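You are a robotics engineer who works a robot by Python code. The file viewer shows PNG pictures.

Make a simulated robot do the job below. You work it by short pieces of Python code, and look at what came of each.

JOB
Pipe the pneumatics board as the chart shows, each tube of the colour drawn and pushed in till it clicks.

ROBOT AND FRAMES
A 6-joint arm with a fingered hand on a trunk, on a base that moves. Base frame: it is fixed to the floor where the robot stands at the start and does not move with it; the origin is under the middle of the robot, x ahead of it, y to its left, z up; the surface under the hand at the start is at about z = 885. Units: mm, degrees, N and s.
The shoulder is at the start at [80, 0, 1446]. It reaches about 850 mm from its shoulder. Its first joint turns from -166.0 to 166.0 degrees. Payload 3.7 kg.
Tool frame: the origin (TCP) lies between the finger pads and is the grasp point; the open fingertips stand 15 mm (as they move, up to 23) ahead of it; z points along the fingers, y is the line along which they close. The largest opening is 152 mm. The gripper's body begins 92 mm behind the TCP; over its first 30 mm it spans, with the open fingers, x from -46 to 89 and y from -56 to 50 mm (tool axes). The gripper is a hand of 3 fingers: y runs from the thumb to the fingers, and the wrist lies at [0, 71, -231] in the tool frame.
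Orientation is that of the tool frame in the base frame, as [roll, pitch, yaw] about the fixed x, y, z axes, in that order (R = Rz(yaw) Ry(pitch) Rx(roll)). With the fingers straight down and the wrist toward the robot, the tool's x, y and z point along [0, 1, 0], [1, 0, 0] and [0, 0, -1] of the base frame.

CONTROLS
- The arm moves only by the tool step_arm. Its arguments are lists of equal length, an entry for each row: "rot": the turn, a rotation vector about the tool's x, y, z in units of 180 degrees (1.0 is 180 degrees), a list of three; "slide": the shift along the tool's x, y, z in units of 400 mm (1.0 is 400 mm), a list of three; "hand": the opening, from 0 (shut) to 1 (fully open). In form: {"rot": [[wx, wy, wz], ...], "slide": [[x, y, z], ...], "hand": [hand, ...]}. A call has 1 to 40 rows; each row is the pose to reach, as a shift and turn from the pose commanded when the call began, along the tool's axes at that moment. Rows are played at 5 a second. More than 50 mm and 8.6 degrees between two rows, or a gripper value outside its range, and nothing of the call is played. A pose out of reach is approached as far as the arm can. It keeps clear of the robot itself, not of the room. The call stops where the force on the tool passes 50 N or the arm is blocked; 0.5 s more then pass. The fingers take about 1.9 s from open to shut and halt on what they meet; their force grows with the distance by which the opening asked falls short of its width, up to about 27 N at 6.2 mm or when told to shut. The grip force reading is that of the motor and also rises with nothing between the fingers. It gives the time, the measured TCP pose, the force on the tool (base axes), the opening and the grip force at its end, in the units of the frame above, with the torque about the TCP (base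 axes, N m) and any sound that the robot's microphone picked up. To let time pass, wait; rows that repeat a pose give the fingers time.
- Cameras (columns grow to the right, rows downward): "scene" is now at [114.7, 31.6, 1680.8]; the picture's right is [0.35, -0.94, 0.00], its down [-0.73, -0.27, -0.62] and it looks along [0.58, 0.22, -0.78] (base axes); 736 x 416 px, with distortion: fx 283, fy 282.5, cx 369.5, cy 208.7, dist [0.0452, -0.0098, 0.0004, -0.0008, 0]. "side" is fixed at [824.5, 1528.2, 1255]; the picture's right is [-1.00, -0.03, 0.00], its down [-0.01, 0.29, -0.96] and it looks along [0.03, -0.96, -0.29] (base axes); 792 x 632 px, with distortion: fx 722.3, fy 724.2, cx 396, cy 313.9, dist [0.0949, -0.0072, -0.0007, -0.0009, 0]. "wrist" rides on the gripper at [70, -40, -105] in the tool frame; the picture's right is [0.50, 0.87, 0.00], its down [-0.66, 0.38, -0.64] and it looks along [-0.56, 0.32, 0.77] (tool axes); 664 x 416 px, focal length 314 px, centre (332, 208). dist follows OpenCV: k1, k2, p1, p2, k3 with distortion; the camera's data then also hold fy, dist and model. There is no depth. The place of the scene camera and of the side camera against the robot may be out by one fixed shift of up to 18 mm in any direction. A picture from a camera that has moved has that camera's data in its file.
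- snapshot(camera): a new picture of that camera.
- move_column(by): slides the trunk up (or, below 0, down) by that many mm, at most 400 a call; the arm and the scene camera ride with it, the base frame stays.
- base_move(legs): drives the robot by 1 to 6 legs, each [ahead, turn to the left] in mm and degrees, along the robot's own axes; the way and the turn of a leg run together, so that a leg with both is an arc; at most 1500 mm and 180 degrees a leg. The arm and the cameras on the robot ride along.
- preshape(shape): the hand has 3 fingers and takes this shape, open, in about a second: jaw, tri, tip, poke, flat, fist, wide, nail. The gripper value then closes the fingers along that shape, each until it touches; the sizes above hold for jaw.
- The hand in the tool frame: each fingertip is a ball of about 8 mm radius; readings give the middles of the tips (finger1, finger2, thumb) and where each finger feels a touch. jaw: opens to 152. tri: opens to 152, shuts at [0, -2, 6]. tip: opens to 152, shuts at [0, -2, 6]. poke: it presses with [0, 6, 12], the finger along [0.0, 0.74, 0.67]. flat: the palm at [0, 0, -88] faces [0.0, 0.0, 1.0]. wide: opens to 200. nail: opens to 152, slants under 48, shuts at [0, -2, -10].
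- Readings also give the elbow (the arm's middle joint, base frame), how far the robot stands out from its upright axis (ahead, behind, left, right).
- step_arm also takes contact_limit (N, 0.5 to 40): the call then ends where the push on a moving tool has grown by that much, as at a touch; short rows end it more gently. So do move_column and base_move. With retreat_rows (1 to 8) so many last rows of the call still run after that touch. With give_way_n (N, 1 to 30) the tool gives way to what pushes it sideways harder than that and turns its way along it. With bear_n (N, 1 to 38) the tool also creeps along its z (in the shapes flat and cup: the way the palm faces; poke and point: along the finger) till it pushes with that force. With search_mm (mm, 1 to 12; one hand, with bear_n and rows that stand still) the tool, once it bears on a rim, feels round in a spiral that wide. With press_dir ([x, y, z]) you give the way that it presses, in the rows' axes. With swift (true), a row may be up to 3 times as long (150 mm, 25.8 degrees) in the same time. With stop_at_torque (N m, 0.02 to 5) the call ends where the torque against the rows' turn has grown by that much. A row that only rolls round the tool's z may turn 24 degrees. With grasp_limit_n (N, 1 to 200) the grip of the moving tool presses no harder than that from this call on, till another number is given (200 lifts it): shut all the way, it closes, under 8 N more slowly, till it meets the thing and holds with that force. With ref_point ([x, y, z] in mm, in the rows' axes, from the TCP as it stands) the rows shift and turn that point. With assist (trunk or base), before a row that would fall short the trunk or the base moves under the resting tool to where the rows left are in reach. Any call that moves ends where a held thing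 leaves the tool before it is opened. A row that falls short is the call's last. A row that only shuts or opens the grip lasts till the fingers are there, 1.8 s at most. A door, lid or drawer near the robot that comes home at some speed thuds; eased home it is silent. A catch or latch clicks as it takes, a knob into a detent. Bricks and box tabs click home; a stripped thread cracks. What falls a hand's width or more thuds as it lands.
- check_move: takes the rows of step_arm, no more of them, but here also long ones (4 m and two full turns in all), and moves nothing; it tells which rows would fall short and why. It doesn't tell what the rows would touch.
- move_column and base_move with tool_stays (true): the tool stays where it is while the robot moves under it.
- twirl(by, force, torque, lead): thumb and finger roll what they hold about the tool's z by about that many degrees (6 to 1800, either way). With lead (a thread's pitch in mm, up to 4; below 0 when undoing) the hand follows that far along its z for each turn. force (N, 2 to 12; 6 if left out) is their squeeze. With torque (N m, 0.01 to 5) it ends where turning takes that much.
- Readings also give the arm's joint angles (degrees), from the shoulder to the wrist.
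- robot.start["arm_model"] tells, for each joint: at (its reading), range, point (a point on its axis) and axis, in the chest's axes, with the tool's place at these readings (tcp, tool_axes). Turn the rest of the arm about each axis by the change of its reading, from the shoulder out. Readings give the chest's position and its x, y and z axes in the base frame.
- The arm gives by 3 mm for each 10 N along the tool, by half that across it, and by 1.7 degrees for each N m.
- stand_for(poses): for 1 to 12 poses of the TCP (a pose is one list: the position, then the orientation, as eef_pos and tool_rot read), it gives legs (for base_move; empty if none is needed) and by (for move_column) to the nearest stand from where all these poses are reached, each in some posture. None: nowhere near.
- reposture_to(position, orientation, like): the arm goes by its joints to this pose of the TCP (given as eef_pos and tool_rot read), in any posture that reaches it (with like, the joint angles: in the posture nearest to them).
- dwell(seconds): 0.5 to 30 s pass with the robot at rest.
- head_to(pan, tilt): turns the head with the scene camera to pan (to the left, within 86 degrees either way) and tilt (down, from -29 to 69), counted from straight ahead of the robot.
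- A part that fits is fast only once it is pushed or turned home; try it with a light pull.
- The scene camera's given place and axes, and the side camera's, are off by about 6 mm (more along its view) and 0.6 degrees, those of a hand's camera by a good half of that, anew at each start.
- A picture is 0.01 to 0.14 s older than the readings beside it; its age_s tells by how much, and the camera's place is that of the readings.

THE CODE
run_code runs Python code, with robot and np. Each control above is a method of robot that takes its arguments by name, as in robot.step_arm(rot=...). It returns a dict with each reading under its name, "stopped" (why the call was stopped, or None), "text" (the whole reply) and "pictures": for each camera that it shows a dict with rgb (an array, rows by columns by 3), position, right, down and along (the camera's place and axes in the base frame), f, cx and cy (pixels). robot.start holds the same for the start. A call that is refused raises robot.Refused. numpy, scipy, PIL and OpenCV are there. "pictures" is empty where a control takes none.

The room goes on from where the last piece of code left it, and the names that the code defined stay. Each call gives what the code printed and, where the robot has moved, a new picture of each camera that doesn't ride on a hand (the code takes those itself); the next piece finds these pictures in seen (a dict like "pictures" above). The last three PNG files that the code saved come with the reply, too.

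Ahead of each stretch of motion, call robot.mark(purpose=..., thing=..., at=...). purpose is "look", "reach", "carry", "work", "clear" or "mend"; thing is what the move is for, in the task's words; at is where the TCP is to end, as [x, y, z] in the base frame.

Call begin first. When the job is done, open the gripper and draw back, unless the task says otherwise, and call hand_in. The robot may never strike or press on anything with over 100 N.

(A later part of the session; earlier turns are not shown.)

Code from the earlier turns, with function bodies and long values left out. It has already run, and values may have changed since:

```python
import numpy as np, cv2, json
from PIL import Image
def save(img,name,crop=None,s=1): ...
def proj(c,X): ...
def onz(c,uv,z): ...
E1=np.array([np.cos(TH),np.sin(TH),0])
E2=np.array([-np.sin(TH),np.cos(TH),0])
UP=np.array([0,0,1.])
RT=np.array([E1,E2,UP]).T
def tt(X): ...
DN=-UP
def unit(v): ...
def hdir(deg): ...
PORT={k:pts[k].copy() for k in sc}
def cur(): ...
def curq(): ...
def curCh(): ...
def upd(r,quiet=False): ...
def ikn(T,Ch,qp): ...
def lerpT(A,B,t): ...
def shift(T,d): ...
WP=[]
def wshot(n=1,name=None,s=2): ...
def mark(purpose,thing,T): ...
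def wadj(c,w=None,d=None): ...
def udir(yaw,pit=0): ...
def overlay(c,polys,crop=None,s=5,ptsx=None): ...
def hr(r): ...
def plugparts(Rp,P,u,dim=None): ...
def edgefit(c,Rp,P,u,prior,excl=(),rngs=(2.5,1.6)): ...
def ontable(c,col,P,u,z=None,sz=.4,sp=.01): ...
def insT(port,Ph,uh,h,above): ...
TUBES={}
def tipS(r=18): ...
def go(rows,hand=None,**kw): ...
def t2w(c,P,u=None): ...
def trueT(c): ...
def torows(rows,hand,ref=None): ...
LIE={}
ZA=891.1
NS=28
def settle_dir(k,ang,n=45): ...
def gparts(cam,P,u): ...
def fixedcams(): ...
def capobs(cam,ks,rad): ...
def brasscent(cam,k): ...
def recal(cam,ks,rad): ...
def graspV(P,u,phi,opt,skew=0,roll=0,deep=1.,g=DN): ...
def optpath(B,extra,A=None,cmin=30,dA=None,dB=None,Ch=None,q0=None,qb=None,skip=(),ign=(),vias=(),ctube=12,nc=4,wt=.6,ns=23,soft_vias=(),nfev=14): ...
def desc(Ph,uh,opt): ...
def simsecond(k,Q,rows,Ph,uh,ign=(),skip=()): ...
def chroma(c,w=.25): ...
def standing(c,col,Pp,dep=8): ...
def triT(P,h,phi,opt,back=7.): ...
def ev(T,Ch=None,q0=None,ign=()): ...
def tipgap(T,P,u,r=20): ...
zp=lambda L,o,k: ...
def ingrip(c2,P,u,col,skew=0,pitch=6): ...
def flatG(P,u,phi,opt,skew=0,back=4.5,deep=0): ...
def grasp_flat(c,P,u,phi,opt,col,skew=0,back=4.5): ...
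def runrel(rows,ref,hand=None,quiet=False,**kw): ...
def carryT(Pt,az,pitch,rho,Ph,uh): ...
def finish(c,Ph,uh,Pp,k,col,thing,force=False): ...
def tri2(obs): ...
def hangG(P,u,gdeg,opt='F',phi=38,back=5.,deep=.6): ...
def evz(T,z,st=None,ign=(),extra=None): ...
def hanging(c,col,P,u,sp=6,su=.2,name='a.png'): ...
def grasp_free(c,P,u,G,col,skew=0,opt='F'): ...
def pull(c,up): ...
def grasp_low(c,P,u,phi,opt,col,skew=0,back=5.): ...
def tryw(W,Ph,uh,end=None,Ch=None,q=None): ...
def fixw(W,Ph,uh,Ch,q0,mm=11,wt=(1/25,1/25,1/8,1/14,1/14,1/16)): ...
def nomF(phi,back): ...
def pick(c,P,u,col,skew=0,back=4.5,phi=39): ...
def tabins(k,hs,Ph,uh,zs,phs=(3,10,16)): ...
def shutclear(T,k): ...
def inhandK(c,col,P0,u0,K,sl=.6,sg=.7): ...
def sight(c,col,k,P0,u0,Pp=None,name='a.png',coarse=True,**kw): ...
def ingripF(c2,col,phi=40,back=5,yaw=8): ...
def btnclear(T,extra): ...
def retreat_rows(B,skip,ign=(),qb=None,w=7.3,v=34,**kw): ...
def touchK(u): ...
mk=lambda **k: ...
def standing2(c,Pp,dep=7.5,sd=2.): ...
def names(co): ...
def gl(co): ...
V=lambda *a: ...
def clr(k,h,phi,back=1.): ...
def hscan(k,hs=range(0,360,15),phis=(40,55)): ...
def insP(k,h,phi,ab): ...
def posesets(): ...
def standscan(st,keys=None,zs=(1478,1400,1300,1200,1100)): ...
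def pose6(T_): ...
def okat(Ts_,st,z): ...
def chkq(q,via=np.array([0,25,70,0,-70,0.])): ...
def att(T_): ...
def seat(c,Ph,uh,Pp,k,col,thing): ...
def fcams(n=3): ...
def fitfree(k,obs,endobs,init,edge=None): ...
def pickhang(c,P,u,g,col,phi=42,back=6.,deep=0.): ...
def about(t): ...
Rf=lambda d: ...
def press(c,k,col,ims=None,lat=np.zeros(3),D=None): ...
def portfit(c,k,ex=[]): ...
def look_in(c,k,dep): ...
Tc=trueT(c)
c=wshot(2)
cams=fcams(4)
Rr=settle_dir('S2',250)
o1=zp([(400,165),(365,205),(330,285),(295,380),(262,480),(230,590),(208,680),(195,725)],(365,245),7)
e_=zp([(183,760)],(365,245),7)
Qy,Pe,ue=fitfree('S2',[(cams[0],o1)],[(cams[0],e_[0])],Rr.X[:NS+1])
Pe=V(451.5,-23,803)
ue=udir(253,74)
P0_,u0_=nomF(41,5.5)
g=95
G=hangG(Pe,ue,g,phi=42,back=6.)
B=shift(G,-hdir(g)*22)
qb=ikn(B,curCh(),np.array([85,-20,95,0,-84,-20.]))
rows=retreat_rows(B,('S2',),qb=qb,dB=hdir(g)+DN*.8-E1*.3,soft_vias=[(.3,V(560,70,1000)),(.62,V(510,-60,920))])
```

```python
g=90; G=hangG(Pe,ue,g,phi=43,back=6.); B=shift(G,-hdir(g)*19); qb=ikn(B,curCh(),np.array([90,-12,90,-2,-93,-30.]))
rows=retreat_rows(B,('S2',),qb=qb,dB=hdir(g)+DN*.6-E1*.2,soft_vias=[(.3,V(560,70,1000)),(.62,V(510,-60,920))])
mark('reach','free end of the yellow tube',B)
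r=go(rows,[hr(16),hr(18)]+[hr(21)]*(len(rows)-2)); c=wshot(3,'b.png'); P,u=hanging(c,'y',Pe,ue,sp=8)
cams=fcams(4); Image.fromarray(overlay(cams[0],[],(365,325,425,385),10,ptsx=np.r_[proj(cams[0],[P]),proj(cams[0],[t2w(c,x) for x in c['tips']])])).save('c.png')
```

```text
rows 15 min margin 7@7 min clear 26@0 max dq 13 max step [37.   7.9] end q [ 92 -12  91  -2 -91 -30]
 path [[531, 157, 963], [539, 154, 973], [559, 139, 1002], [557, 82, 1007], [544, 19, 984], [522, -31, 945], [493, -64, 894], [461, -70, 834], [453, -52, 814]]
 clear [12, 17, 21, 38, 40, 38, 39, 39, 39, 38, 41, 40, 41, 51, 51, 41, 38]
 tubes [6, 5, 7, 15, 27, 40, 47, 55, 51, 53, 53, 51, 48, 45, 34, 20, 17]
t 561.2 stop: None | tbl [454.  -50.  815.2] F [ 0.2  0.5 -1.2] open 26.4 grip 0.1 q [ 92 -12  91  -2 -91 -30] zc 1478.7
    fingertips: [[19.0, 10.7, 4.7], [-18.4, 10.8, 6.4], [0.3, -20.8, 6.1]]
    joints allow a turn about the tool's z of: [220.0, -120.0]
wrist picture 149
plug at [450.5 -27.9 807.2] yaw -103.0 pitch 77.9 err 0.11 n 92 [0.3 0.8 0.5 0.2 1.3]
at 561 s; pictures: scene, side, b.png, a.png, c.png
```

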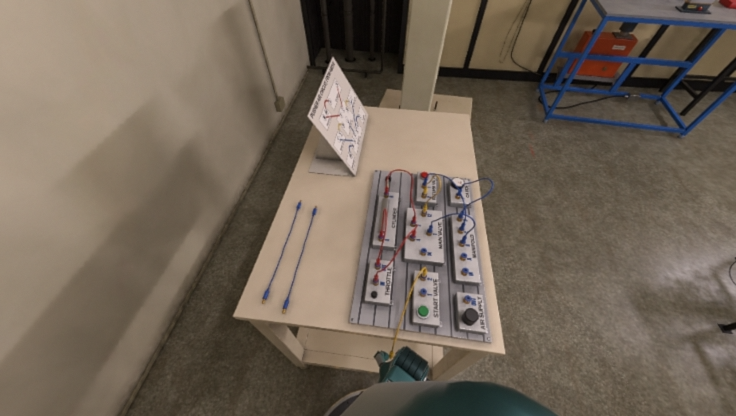

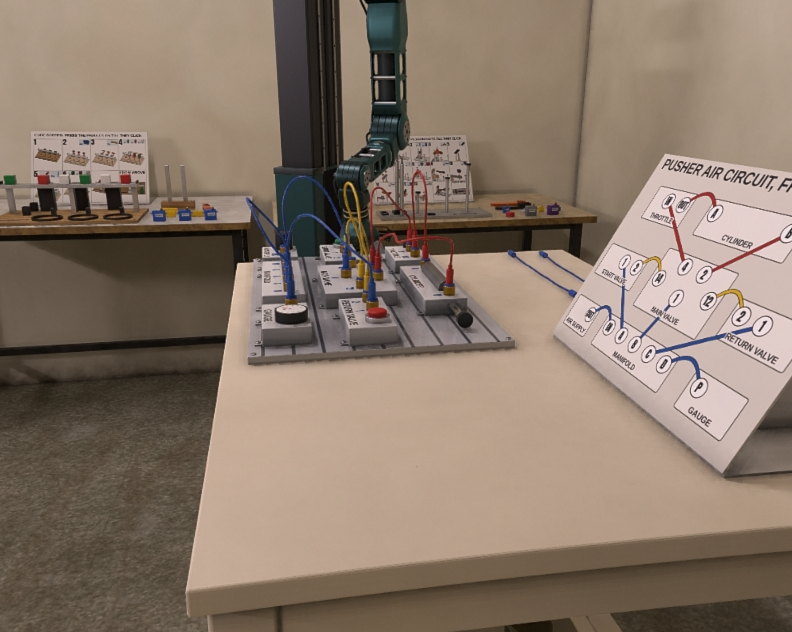

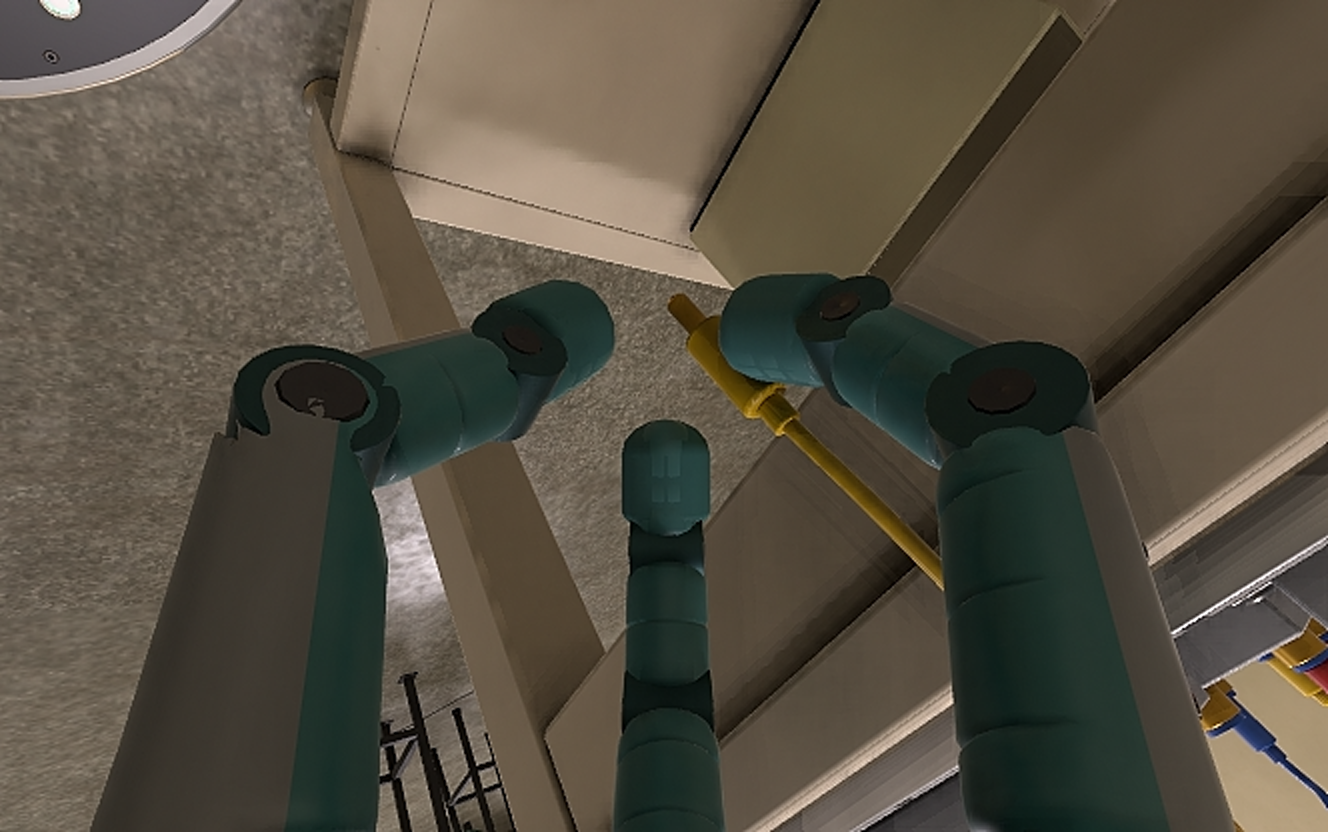

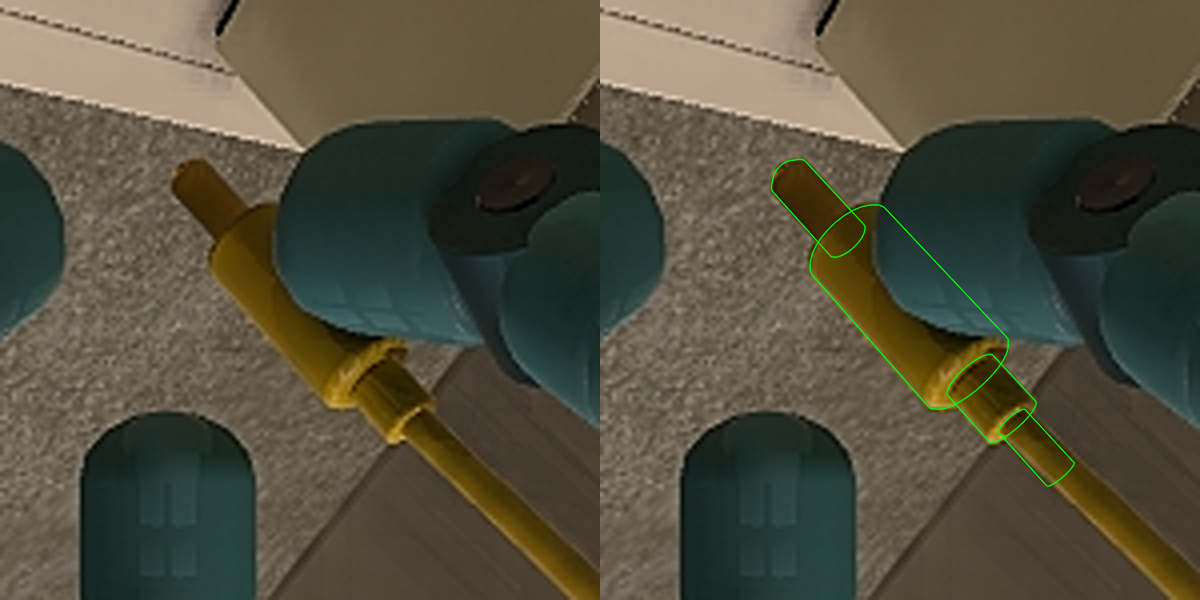

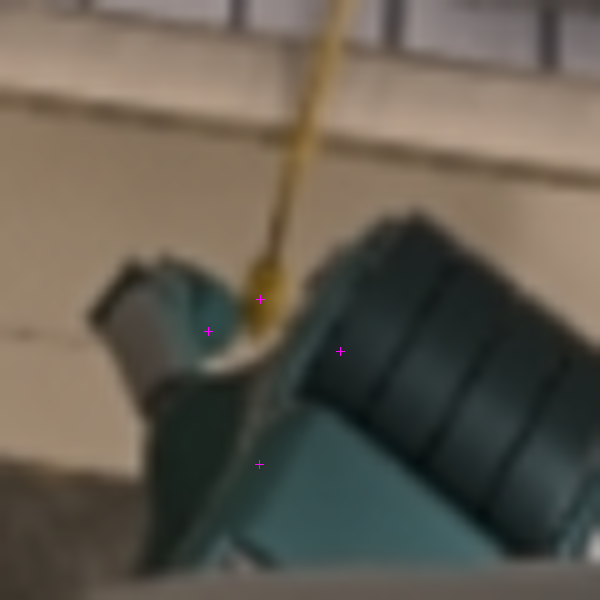

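```python
c,Ph,uh=pickhang(c,P,u,90,'y',phi=42,back=5.5,deep=-1.2)
```

```text
('m26 c29 t19', [89, -13, 91, -2, -89, -27])
t 563.9 stop: None | tbl [450.4 -39.8 817.4] F [ 0.   0.  -0.4] open 0.0 grip 26.9 q [ 89 -13  92  -2 -89 -26] zc 1478.7
    mean force: [-0.06, 0.26, -0.08]
    fingertips: [[5.4, 2.5, 6.2], [-5.1, 3.2, 6.4], [0.3, -6.2, 5.4]]
    joints allow a turn about the tool's z of: [210.0, -130.0]
wrist picture 150
Traceback (most recent call last):
  File "code295", line 1, in <module>
    c,Ph,uh=pickhang(c,P,u,90,'y',phi=42,back=5.5,deep=-1.2)
            ~~~~~~~~^^^^^^^^^^^^^^^^^^^^^^^^^^^^^^^^^^^^^^^^
  File "code263", line 4, in pickhang
    c2=wshot(2); return (c2,)+ingripF(c2,col,phi,back-1)
                              ~~~~~~~^^^^^^^^^^^^^^^^^^^
  File "code162", line 14, in ingripF
    PUSE[:]=[0,1,2]; cc=chroma(c2); P0,u0=nomF(phi,back); K=touchK(u0)
                                                            ~~~~~~^^^^
  File "code183", line 2, in touchK
    t=ST['r']['touch']
      ~~~~~~~^^^^^^^^^
KeyError: 'touch'
at 564 s; pictures: scene, side
```

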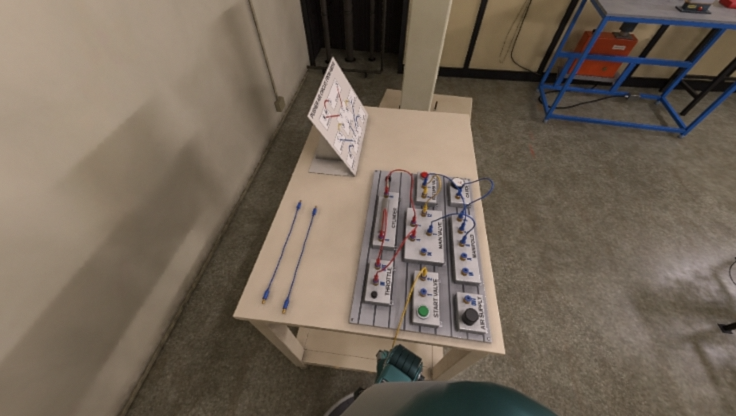

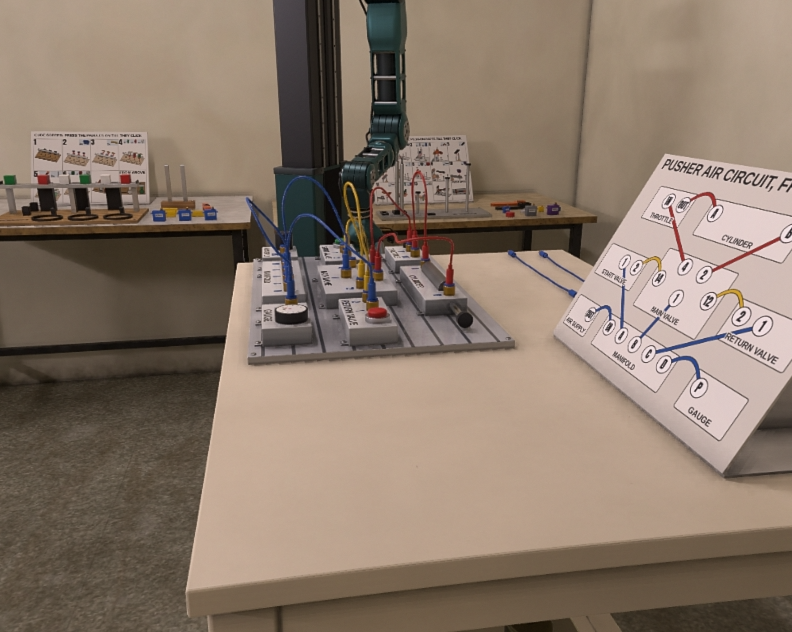

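```python
c=wshot(3); save(c['rgb'],'b.png',(235,70,465,290),4)
```

```text
wrist picture 151
at 564 s; pictures: b.png
```

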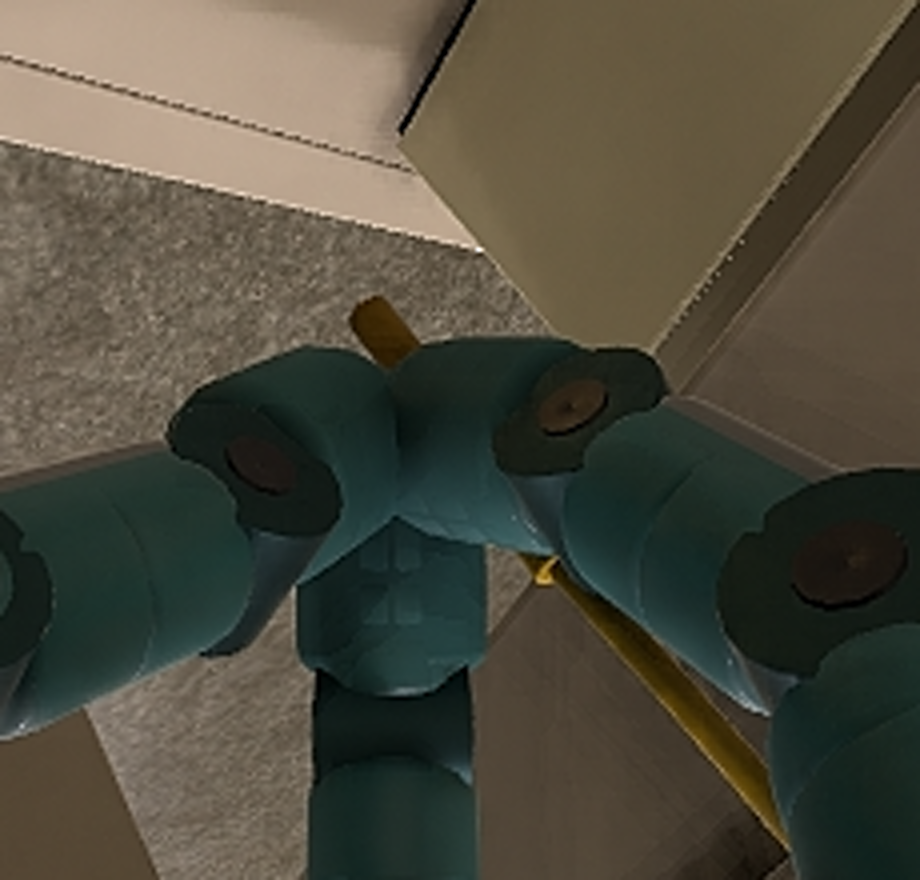

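```python
mark('mend','free end of the yellow tube: pinch again',cur())
T=cur(); r=go([T,T,T],[hr(15),hr(21),hr(21)])
cs_=[wshot(1) for i in range(3)]
for c in cs_: P2,u2=hanging(c,'y',P,u,sp=5)
Tc=trueT(c); desc(Tc[:3,:3].T@(P2-Tc[:3,3]),Tc[:3,:3].T@u2,'F')
```

```text
t 565.7 stop: None | tbl [450.4 -39.8 817.4] F [-0.3 -0.3 -0.5] open 25.9 grip 0.1 q [ 89 -13  92  -2 -89 -26] zc 1478.7
    mean force: [0.0, 0.12, -0.03]
    fingertips: [[18.0, 10.0, 5.9], [-19.1, 10.9, 5.4], [0.0, -21.3, 5.6]]
    joints allow a turn about the tool's z of: [210.0, -130.0]
wrist picture 152
wrist picture 153
wrist picture 154
plug at [450.7 -21.2 804.4] yaw -115.5 pitch 82.4 err 0.11 n 98 [0.3 0.7 0.5 0.2 1.1]
plug at [450.8 -21.  804.3] yaw -115.8 pitch 82.1 err 0.12 n 97 [0.3 0.7 0.5 0.2 1.1]
plug at [450.7 -21.2 804.4] yaw -115.4 pitch 82.4 err 0.13 n 98 [0.3 0.7 0.5 0.2 1.1]
skew -0.5 phi 37.1 lat 0.2 back 7.2 deep -9.2
at 566 s; pictures: scene, side, a.png
```

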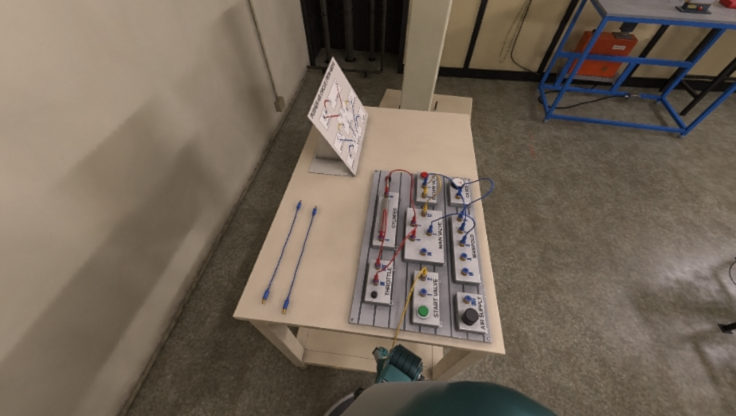

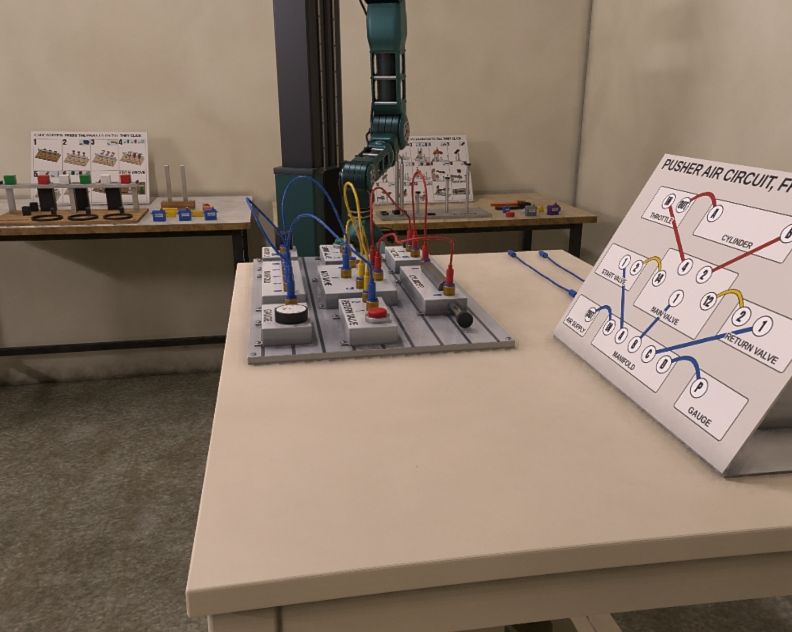

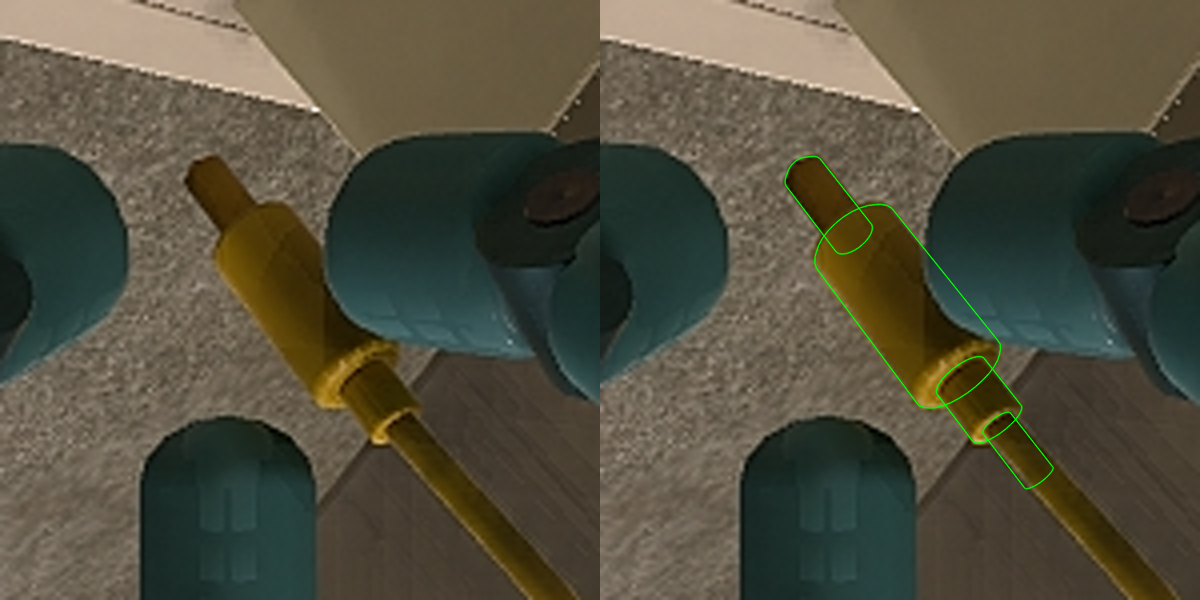

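```python
def pickhang(c,P,u,g,col,phi=42,back=6.,deep=.7,n=4):
    G=hangG(P,u,g,phi=phi,back=back,deep=deep); Tc=trueT(c); print(ev(G))
    r=runrel([lerpT(Tc,G,t) for t in ((.2,.55,.85,1,1,1,1) if n==4 else (.35,.8,1,1,1,1))],Tc,[hr(20)]*n+[hr(15),0,0])
    c2=wshot(2)
    if 'touch' not in r or r['touch'][0] is None or r['touch'][1] is None: print('NO GRIP'); return c2,None,None
    return (c2,)+ingripF(c2,col,phi,back-1)
c,Ph,uh=pickhang(c,P2,u2,90,'y',phi=41,back=5.5,deep=.9,n=3)
```

```text
('m31 c24 t16', [91, -13, 90, 0, -83, -28])
t 569.3 stop: None | tbl [449.7 -27.8 812.6] F [ 0.5  0.8 -0.5] open 0.0 grip 27.0 q [ 90 -13  90   0 -84 -28] zc 1478.7
    mean force: [-0.02, -0.1, 0.02]
    fingertips: [[6.1, 3.7, 5.6], [-5.8, 3.0, 6.8], [-0.2, -5.0, 6.0]]
    joints allow a turn about the tool's z of: [210.0, -120.0]
wrist picture 155
NO GRIP
at 569 s; pictures: scene, side
```

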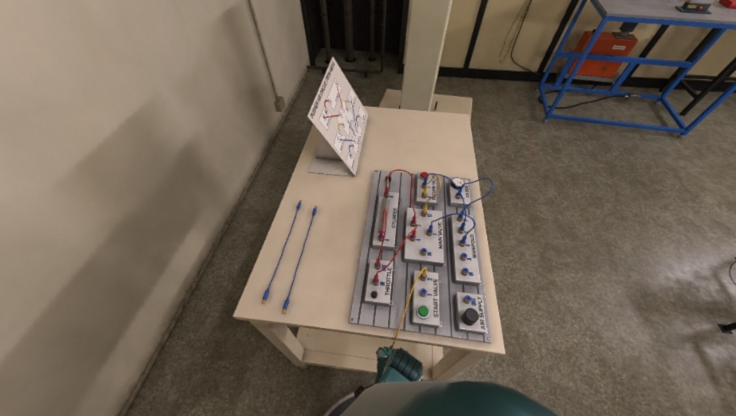

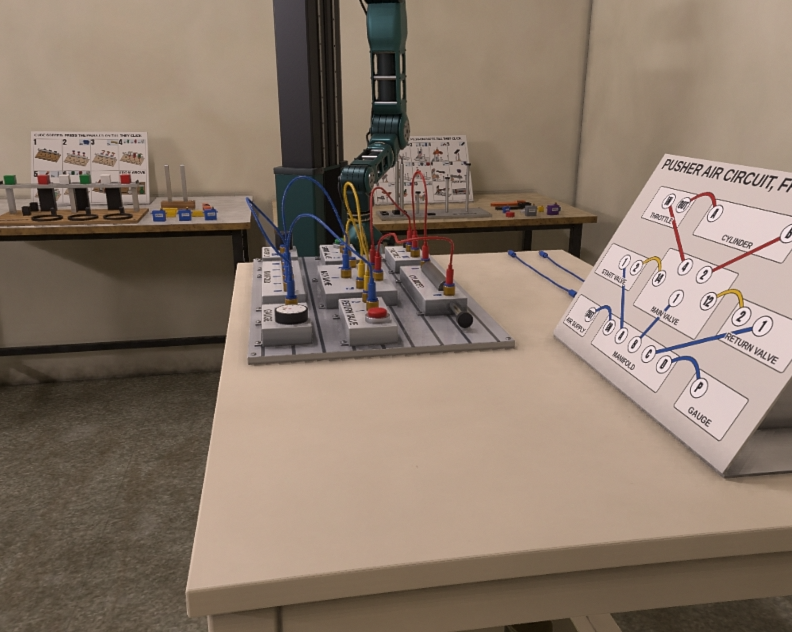

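```python
c=wshot(3); Rp=wadj(c)
Image.fromarray(np.concatenate([overlay(c,[],(255,90,425,270),4),overlay(c,plugparts(Rp,P2,u2),(255,90,425,270),4)],1)).save('b.png')
Tc=trueT(c); desc(Tc[:3,:3].T@(P2-Tc[:3,3]),Tc[:3,:3].T@u2,'F'); print(tt(Tc[:3,3]),tt(cur()[:3,3]))
for i in (149,150,151,152,153,154,155,156): print(i,tt(trueT(WP[i])[:3,3]),tt(WP[i]['T'][:3,3]),WP[i]['age_s'])
```

```text
wrist picture 156
skew -0.1 phi 40.6 lat 1.8 back 5.5 deep 1.6
[449.5 -31.3 813.4] [449.7 -27.8 812.6]
149 [455.1 -51.4 814.9] [454.  -50.  815.2] 0.048
150 [451.1 -41.5 817. ] [450.4 -39.8 817.4] 0.038
151 [451.1 -41.5 817. ] [450.4 -39.8 817.4] 0.038
152 [451.1 -41.5 817. ] [450.4 -39.8 817.4] 0.043
153 [451.1 -41.5 817. ] [450.4 -39.8 817.4] 0.043
154 [451.1 -41.5 817. ] [450.4 -39.8 817.4] 0.043
155 [449.5 -31.3 813.4] [449.7 -27.8 812.6] 0.018
156 [449.5 -31.3 813.4] [449.7 -27.8 812.6] 0.018
at 569 s; pictures: b.png
```

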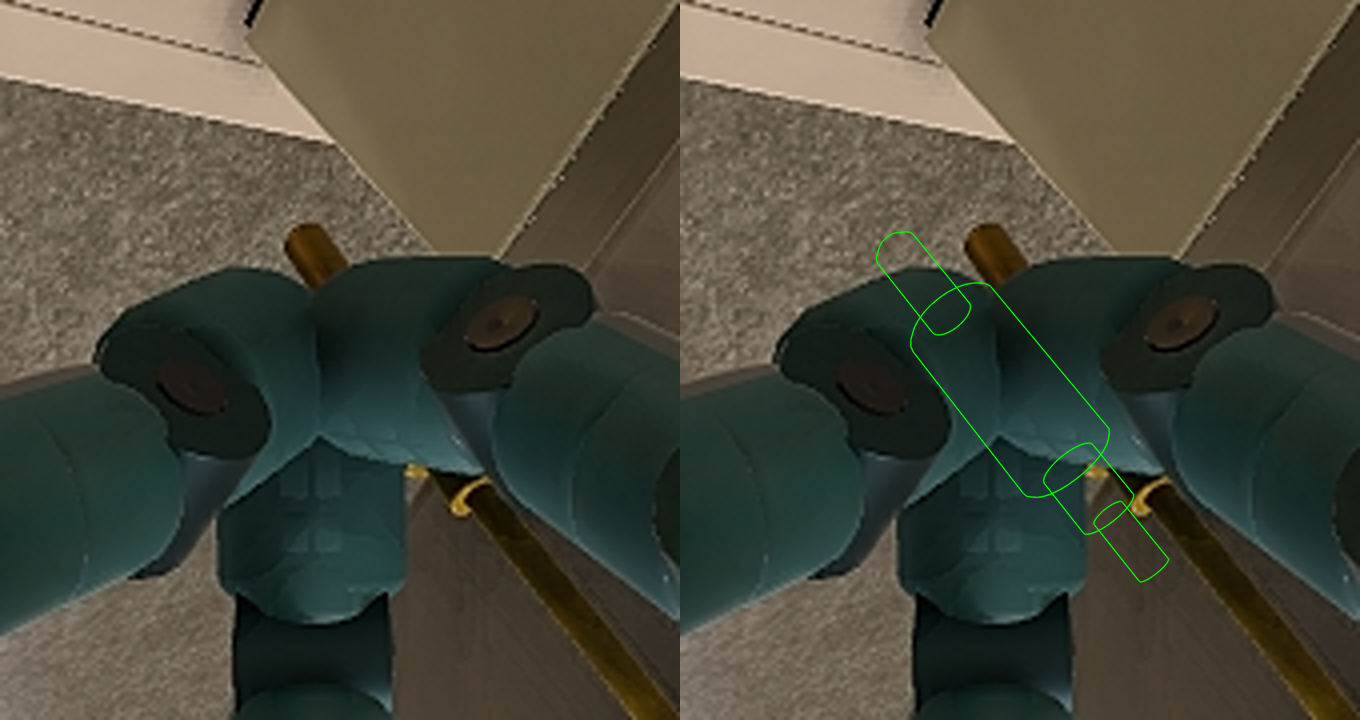

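```python
def freefit(c,P,u,sp=12,su=.2):
    Rp=wadj(c); P0=P.copy(); u0=u.copy(); pr=lambda P,u:np.r_[(P-P0)/sp,(u-u0)/su]
    for i in range(2): P,u,e,n,sd_=edgefit(chroma(c),Rp,P,u,pr)
    return P,u,e,n
import io,contextlib
def quiet(f,*a,**k):
    with contextlib.redirect_stdout(io.StringIO()): return f(*a,**k)
for i,col,P_,u_ in ((133,'y',*LIE['yN_l']),(115,'r',V(371.8,1033.6,ZA),udir(175.4)),(113,'r',V(454.7,1032.2,ZA),udir(-.8))):
    c_=WP[i]; Pk,uk=quiet(ontable,c_,col,P_,u_); Pf_,uf_,e,n=freefit(c_,Pk,uk); pw=wadj(c_)[1]; print(i,col,'bias along ray %.1f'%((Pf_-Pk)@unit(Pk-pw)),e,n)
for i,col,k,dep in ((144,'y','S2',5.9),(108,'b','D',8)):
    c_=WP[i]; Pq_=quiet(portfit,c_,k); Pk,uk=quiet(standing2,c_,Pq_,dep); Pf_,uf_,e,n=freefit(c_,Pk,uk); pw=wadj(c_)[1]; print(i,col,'bias along ray %.1f'%((Pf_-Pk)@unit(Pk-pw)),e,n)
pw=wadj(WP[149])[1]; d_=unit(P-pw); print([(s,((proj(cams[0],[P+d_*s])[0]-[365,325]+.5)*10-.5).round().tolist()) for s in (0,2,4,6)])
```

```text
133 y bias along ray -0.4 0.13227297997082132 73
115 r bias along ray -0.1 0.130783160883837 86
113 r bias along ray -1.9 0.1288804224843716 82
144 y bias along ray 0.0 0.10425985717954944 68
108 b bias along ray 0.9 0.10352724984562656 48
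[(0, [260.0, 299.0]), (2, [263.0, 295.0]), (4, [266.0, 291.0]), (6, [269.0, 286.0])]
at 569 s; pictures: none, as the robot has not moved
```

```python
T=cur(); r=go([T,T,T],[hr(15),hr(21),hr(21)])
c=wshot(3); P3,u3=hanging(c,'y',P2+E2*8,udir(250,86),sp=5)
Tc=trueT(c); desc(Tc[:3,:3].T@(P3-Tc[:3,3]),Tc[:3,:3].T@u3,'F')
cams=fcams(6); pw=wadj(c)[1]; d_=unit(P3-pw)
Image.fromarray(np.concatenate([overlay(cams[0],[],(378,335,408,370),18),overlay(cams[0],[gparts(cams[0],P3,u3)[j] for j in (0,1,2)],(378,335,408,370),18,ptsx=proj(cams[0],[P3,P3+d_*5]))],1)).save('c.png')
```

```text
t 571.1 stop: None | tbl [449.7 -27.8 812.6] F [-1.2 -0.5  0.3] open 25.1 grip 0.1 q [ 90 -13  90   0 -84 -28] zc 1478.7
    mean force: [-0.03, -0.04, -0.03]
    fingertips: [[18.1, 10.9, 6.0], [-18.0, 10.1, 6.5], [0.3, -20.9, 5.7]]
    joints allow a turn about the tool's z of: [210.0, -120.0]
wrist picture 157
plug at [450.6 -25.2 805.4] yaw -108.8 pitch 79.0 err 0.10 n 90 [0.3 0.7 0.5 0.2 1.9]
skew -0.5 phi 44.1 lat 1.6 back 5.4 deep 5.4
at 571 s; pictures: scene, side, a.png, c.png
```

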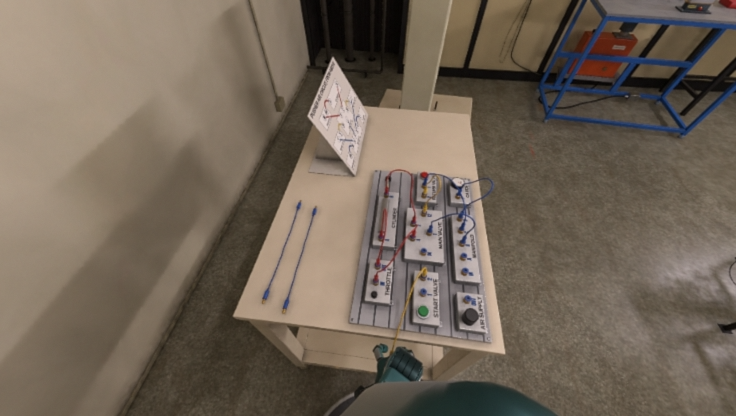

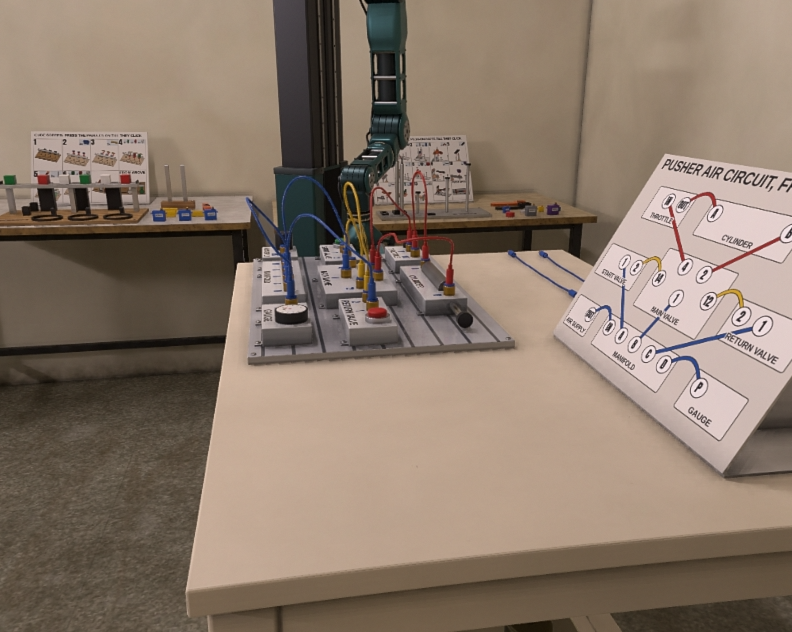

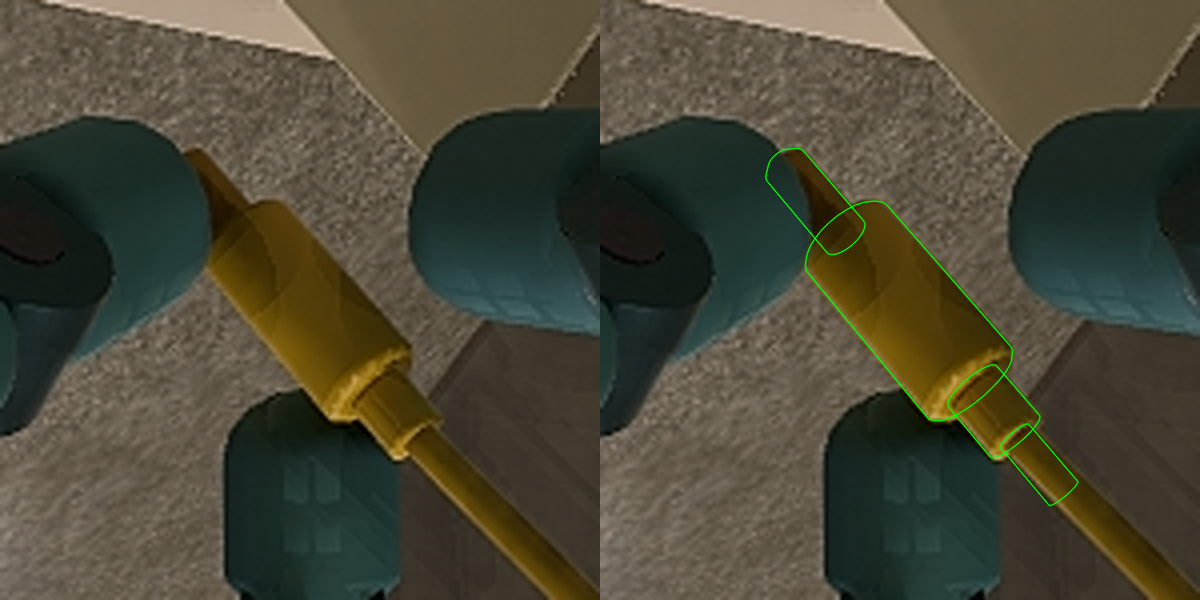

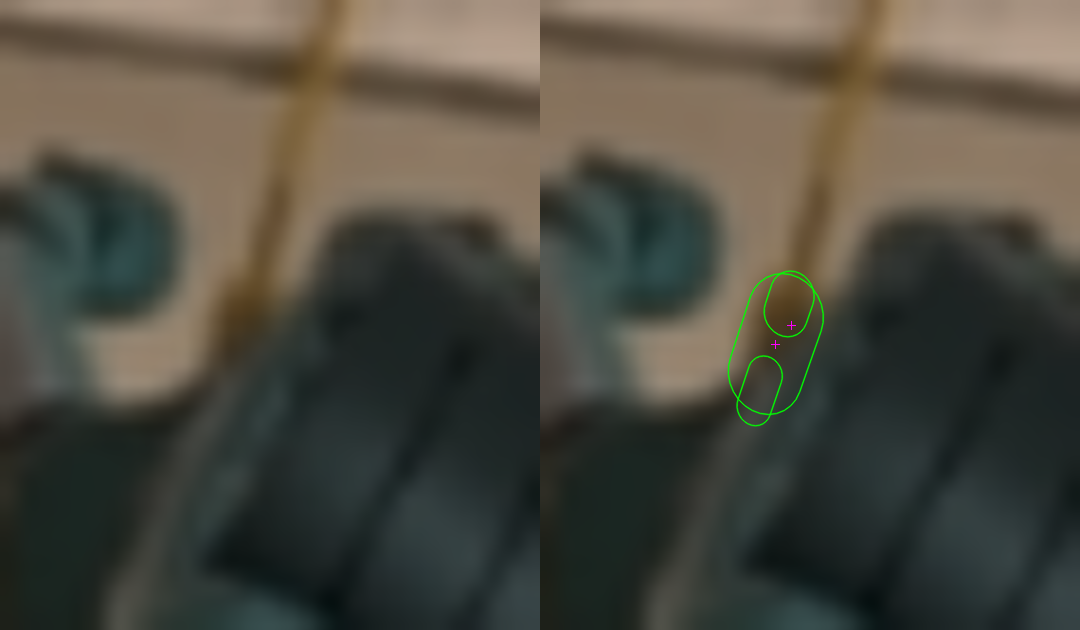

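```python
for i in range(5):
    r=upd(robot.dwell(seconds=.5),True); c=quiet(wshot,2); P3,u3=quiet(hanging,c,'y',P3,u3,sp=6); print(r['clock'],tt(P3),round(-np.degrees(np.arcsin(u3[2])),1))
Tc=trueT(c); desc(Tc[:3,:3].T@(P3-Tc[:3,3]),Tc[:3,:3].T@u3,'F')
```

```text
571.8 [450.9 -26.  805.3] 75.3
572.3 [450.8 -26.2 805.5] 73.8
572.8 [450.8 -26.1 805.5] 73.7
573.3 [450.9 -26.  805.3] 75.0
573.8 [450.8 -26.1 805.5] 77.0
skew -1.1 phi 46.1 lat 1.9 back 5.5 deep 6.1
at 574 s; pictures: scene, side, a.png
```

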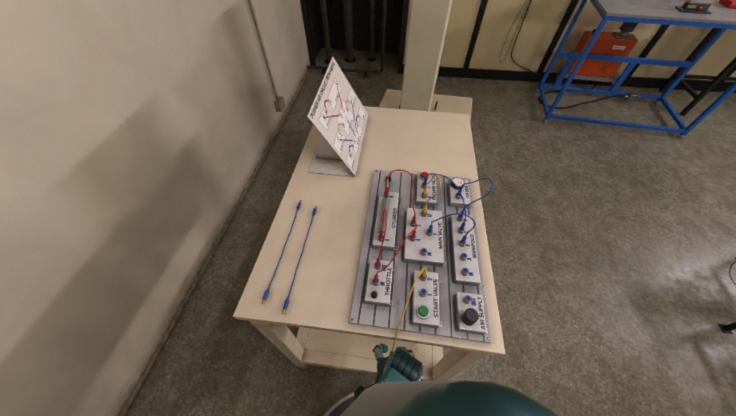

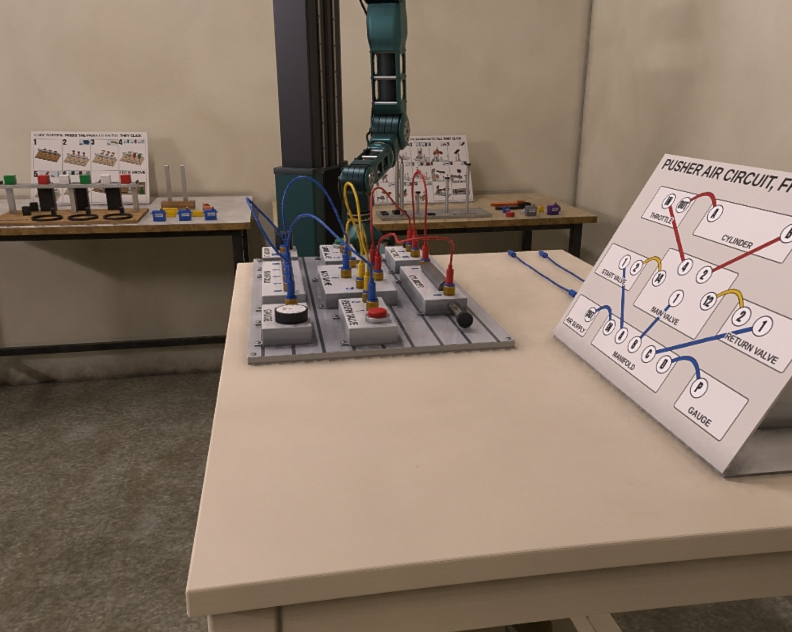

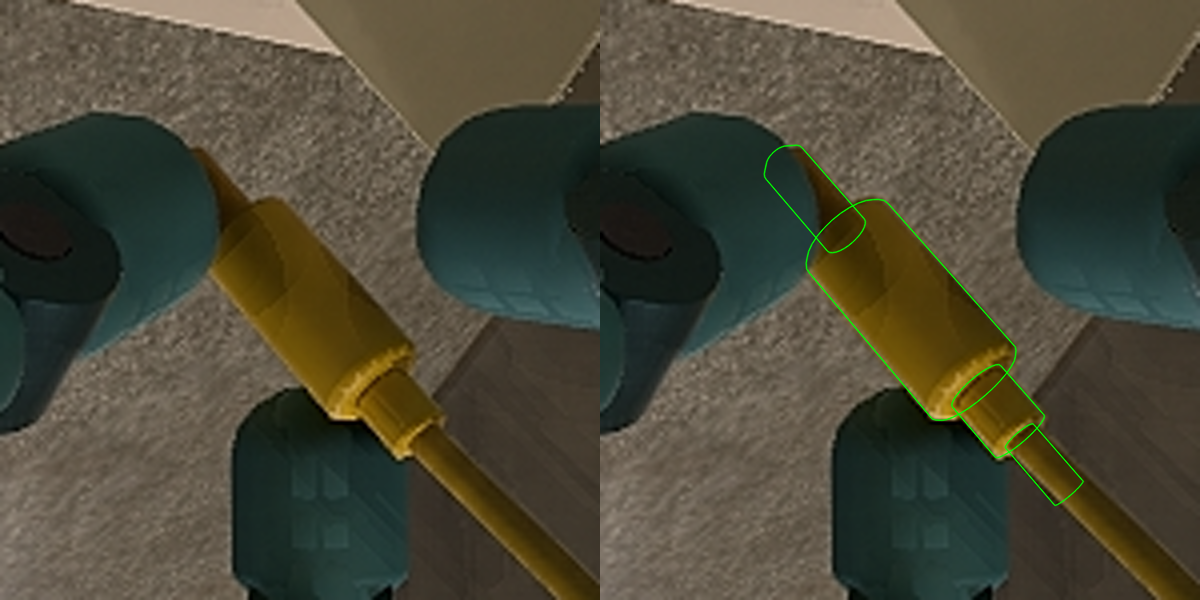

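```python
pw=wadj(c)[1]; d_=unit(P3-pw); u3=udir(253,77)
G=hangG(P3+d_*1.2,u3,90,phi=41,back=5.5,deep=2.6); Tc=trueT(c); print((G[:3,3]-Tc[:3,3])@RT)
r=runrel([lerpT(Tc,G,.6),G,G,G,G,G],Tc,[hr(20),hr(18),hr(15.5),hr(13),hr(10.5),0])
c=wshot(2)
if 'touch' in r: Ph,uh=ingripF(c,'y',41,5)
```

```text
[ 3.  -2.2  1.1]
t 576.0 stop: None | tbl [453.3 -31.4 814.9] F [-0.2 -0.3  0.7] open 16.7 grip 27.5 q [ 89 -10  89  -1 -90 -27] zc 1478.7
    mean force: [0.24, 0.16, -0.14]
    fingertips: [[11.5, 5.1, 3.6], [-10.5, 6.1, 4.3], [0.1, -7.8, 1.5]]
    touch: [[6.7, 5.6, 3.4], [-5.1, 5.0, 2.2], [1.1, -4.1, 5.7]]
    joints allow a turn about the tool's z of: [280.0, -180.0]
wrist picture 163
in hand P [ 0.5  0.7 10.1] u [0.019, -0.43, 0.902] phi 25.5 tip [ 1.  -9.9 32.4] err 0.11 n 41 [0.3 0.2 0.6 0.6 0.4]
in hand P [ 0.1  0.9 10.8] u [0.022, -0.435, 0.9] tip [ 0.7 -9.8 32.9] err 0.13 n 42 [0.3 0.2 0.6 0.6 0.4]
skew -1.3 phi 25.8 lat 0.0 back 3.9 deep 6.2
at 576 s; pictures: scene, side, a.png
```

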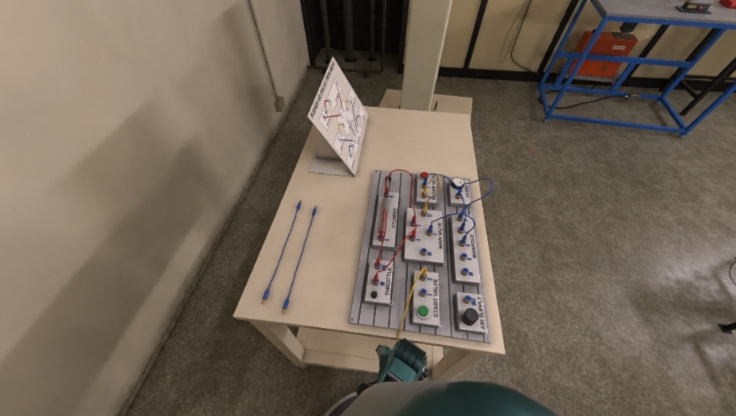

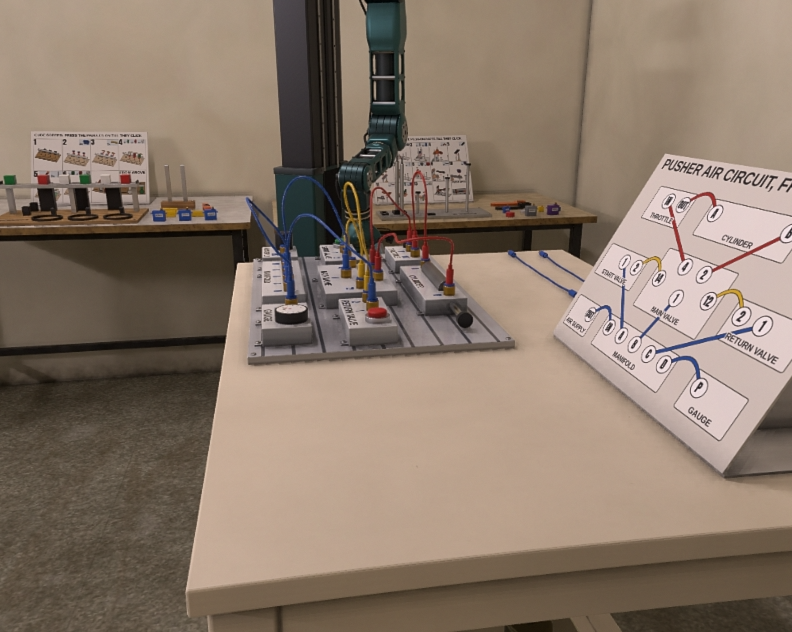

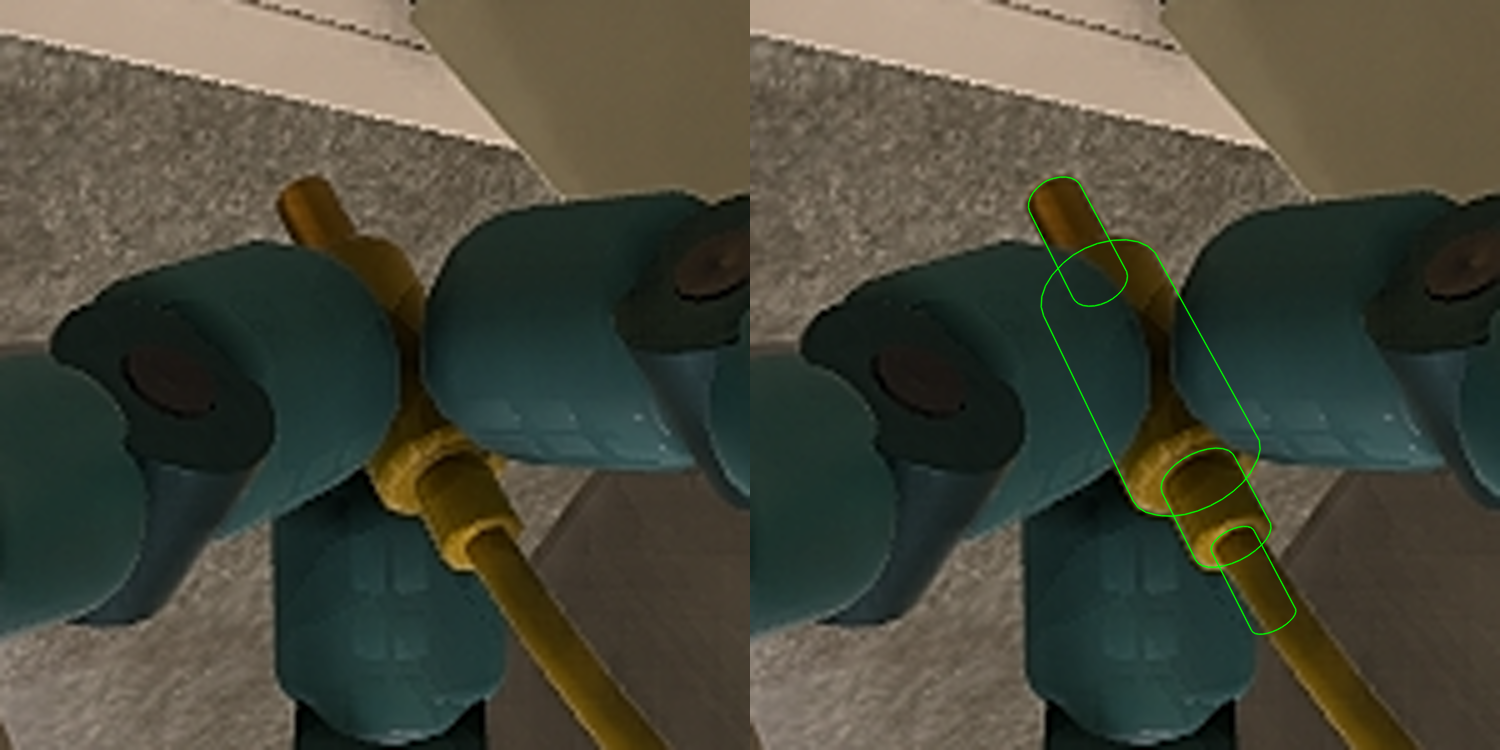

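```python
Qy=TUBES.pop('y')
tabins('M14',(125,130,135,140,145),Ph,uh,(1478,1450),phs=(-3,0,20))
for hh in (130,140): print([ikn(insT(PORT['M14'],Ph,uh,hh,ab),curCh(),curq()) for ab in (11,-17)])
```

```text
M14 125 ['c27(10) t28', 'c25(10) t31', 'c11(10) t51'] [(1478, 15), (1450, 9)]
M14 130 ['c26(10) t31', 'c24(10) t34', 'c11(10) t48'] [(1478, 17), (1450, 11)]
M14 135 ['c26(10) t33', 'c24(10) t35', 'c10(10) t46'] [(1478, 16), (1450, 13)]
M14 140 ['c26(10) t29', 'c24(10) t31', 'c10(10) t45'] [(1478, 14), (1450, 15)]
M14 145 ['c26(10) t24', 'c24(10) t26', 'c10(10) t41'] [(1478, 11), (1450, 17)]
[array([ 82.1,  42.5,  49.7, -13.3, -97.6, -63.4]), array([ 82.1,  44. ,  40.7, -13.2, -90.2, -61.7])]
[array([ 82.5,  44.4,  45.9, -14. , -93.3, -73.1]), array([ 82.5,  46.5,  35.5, -14. , -85.2, -71.1])]
at 576 s; pictures: none, as the robot has not moved
```

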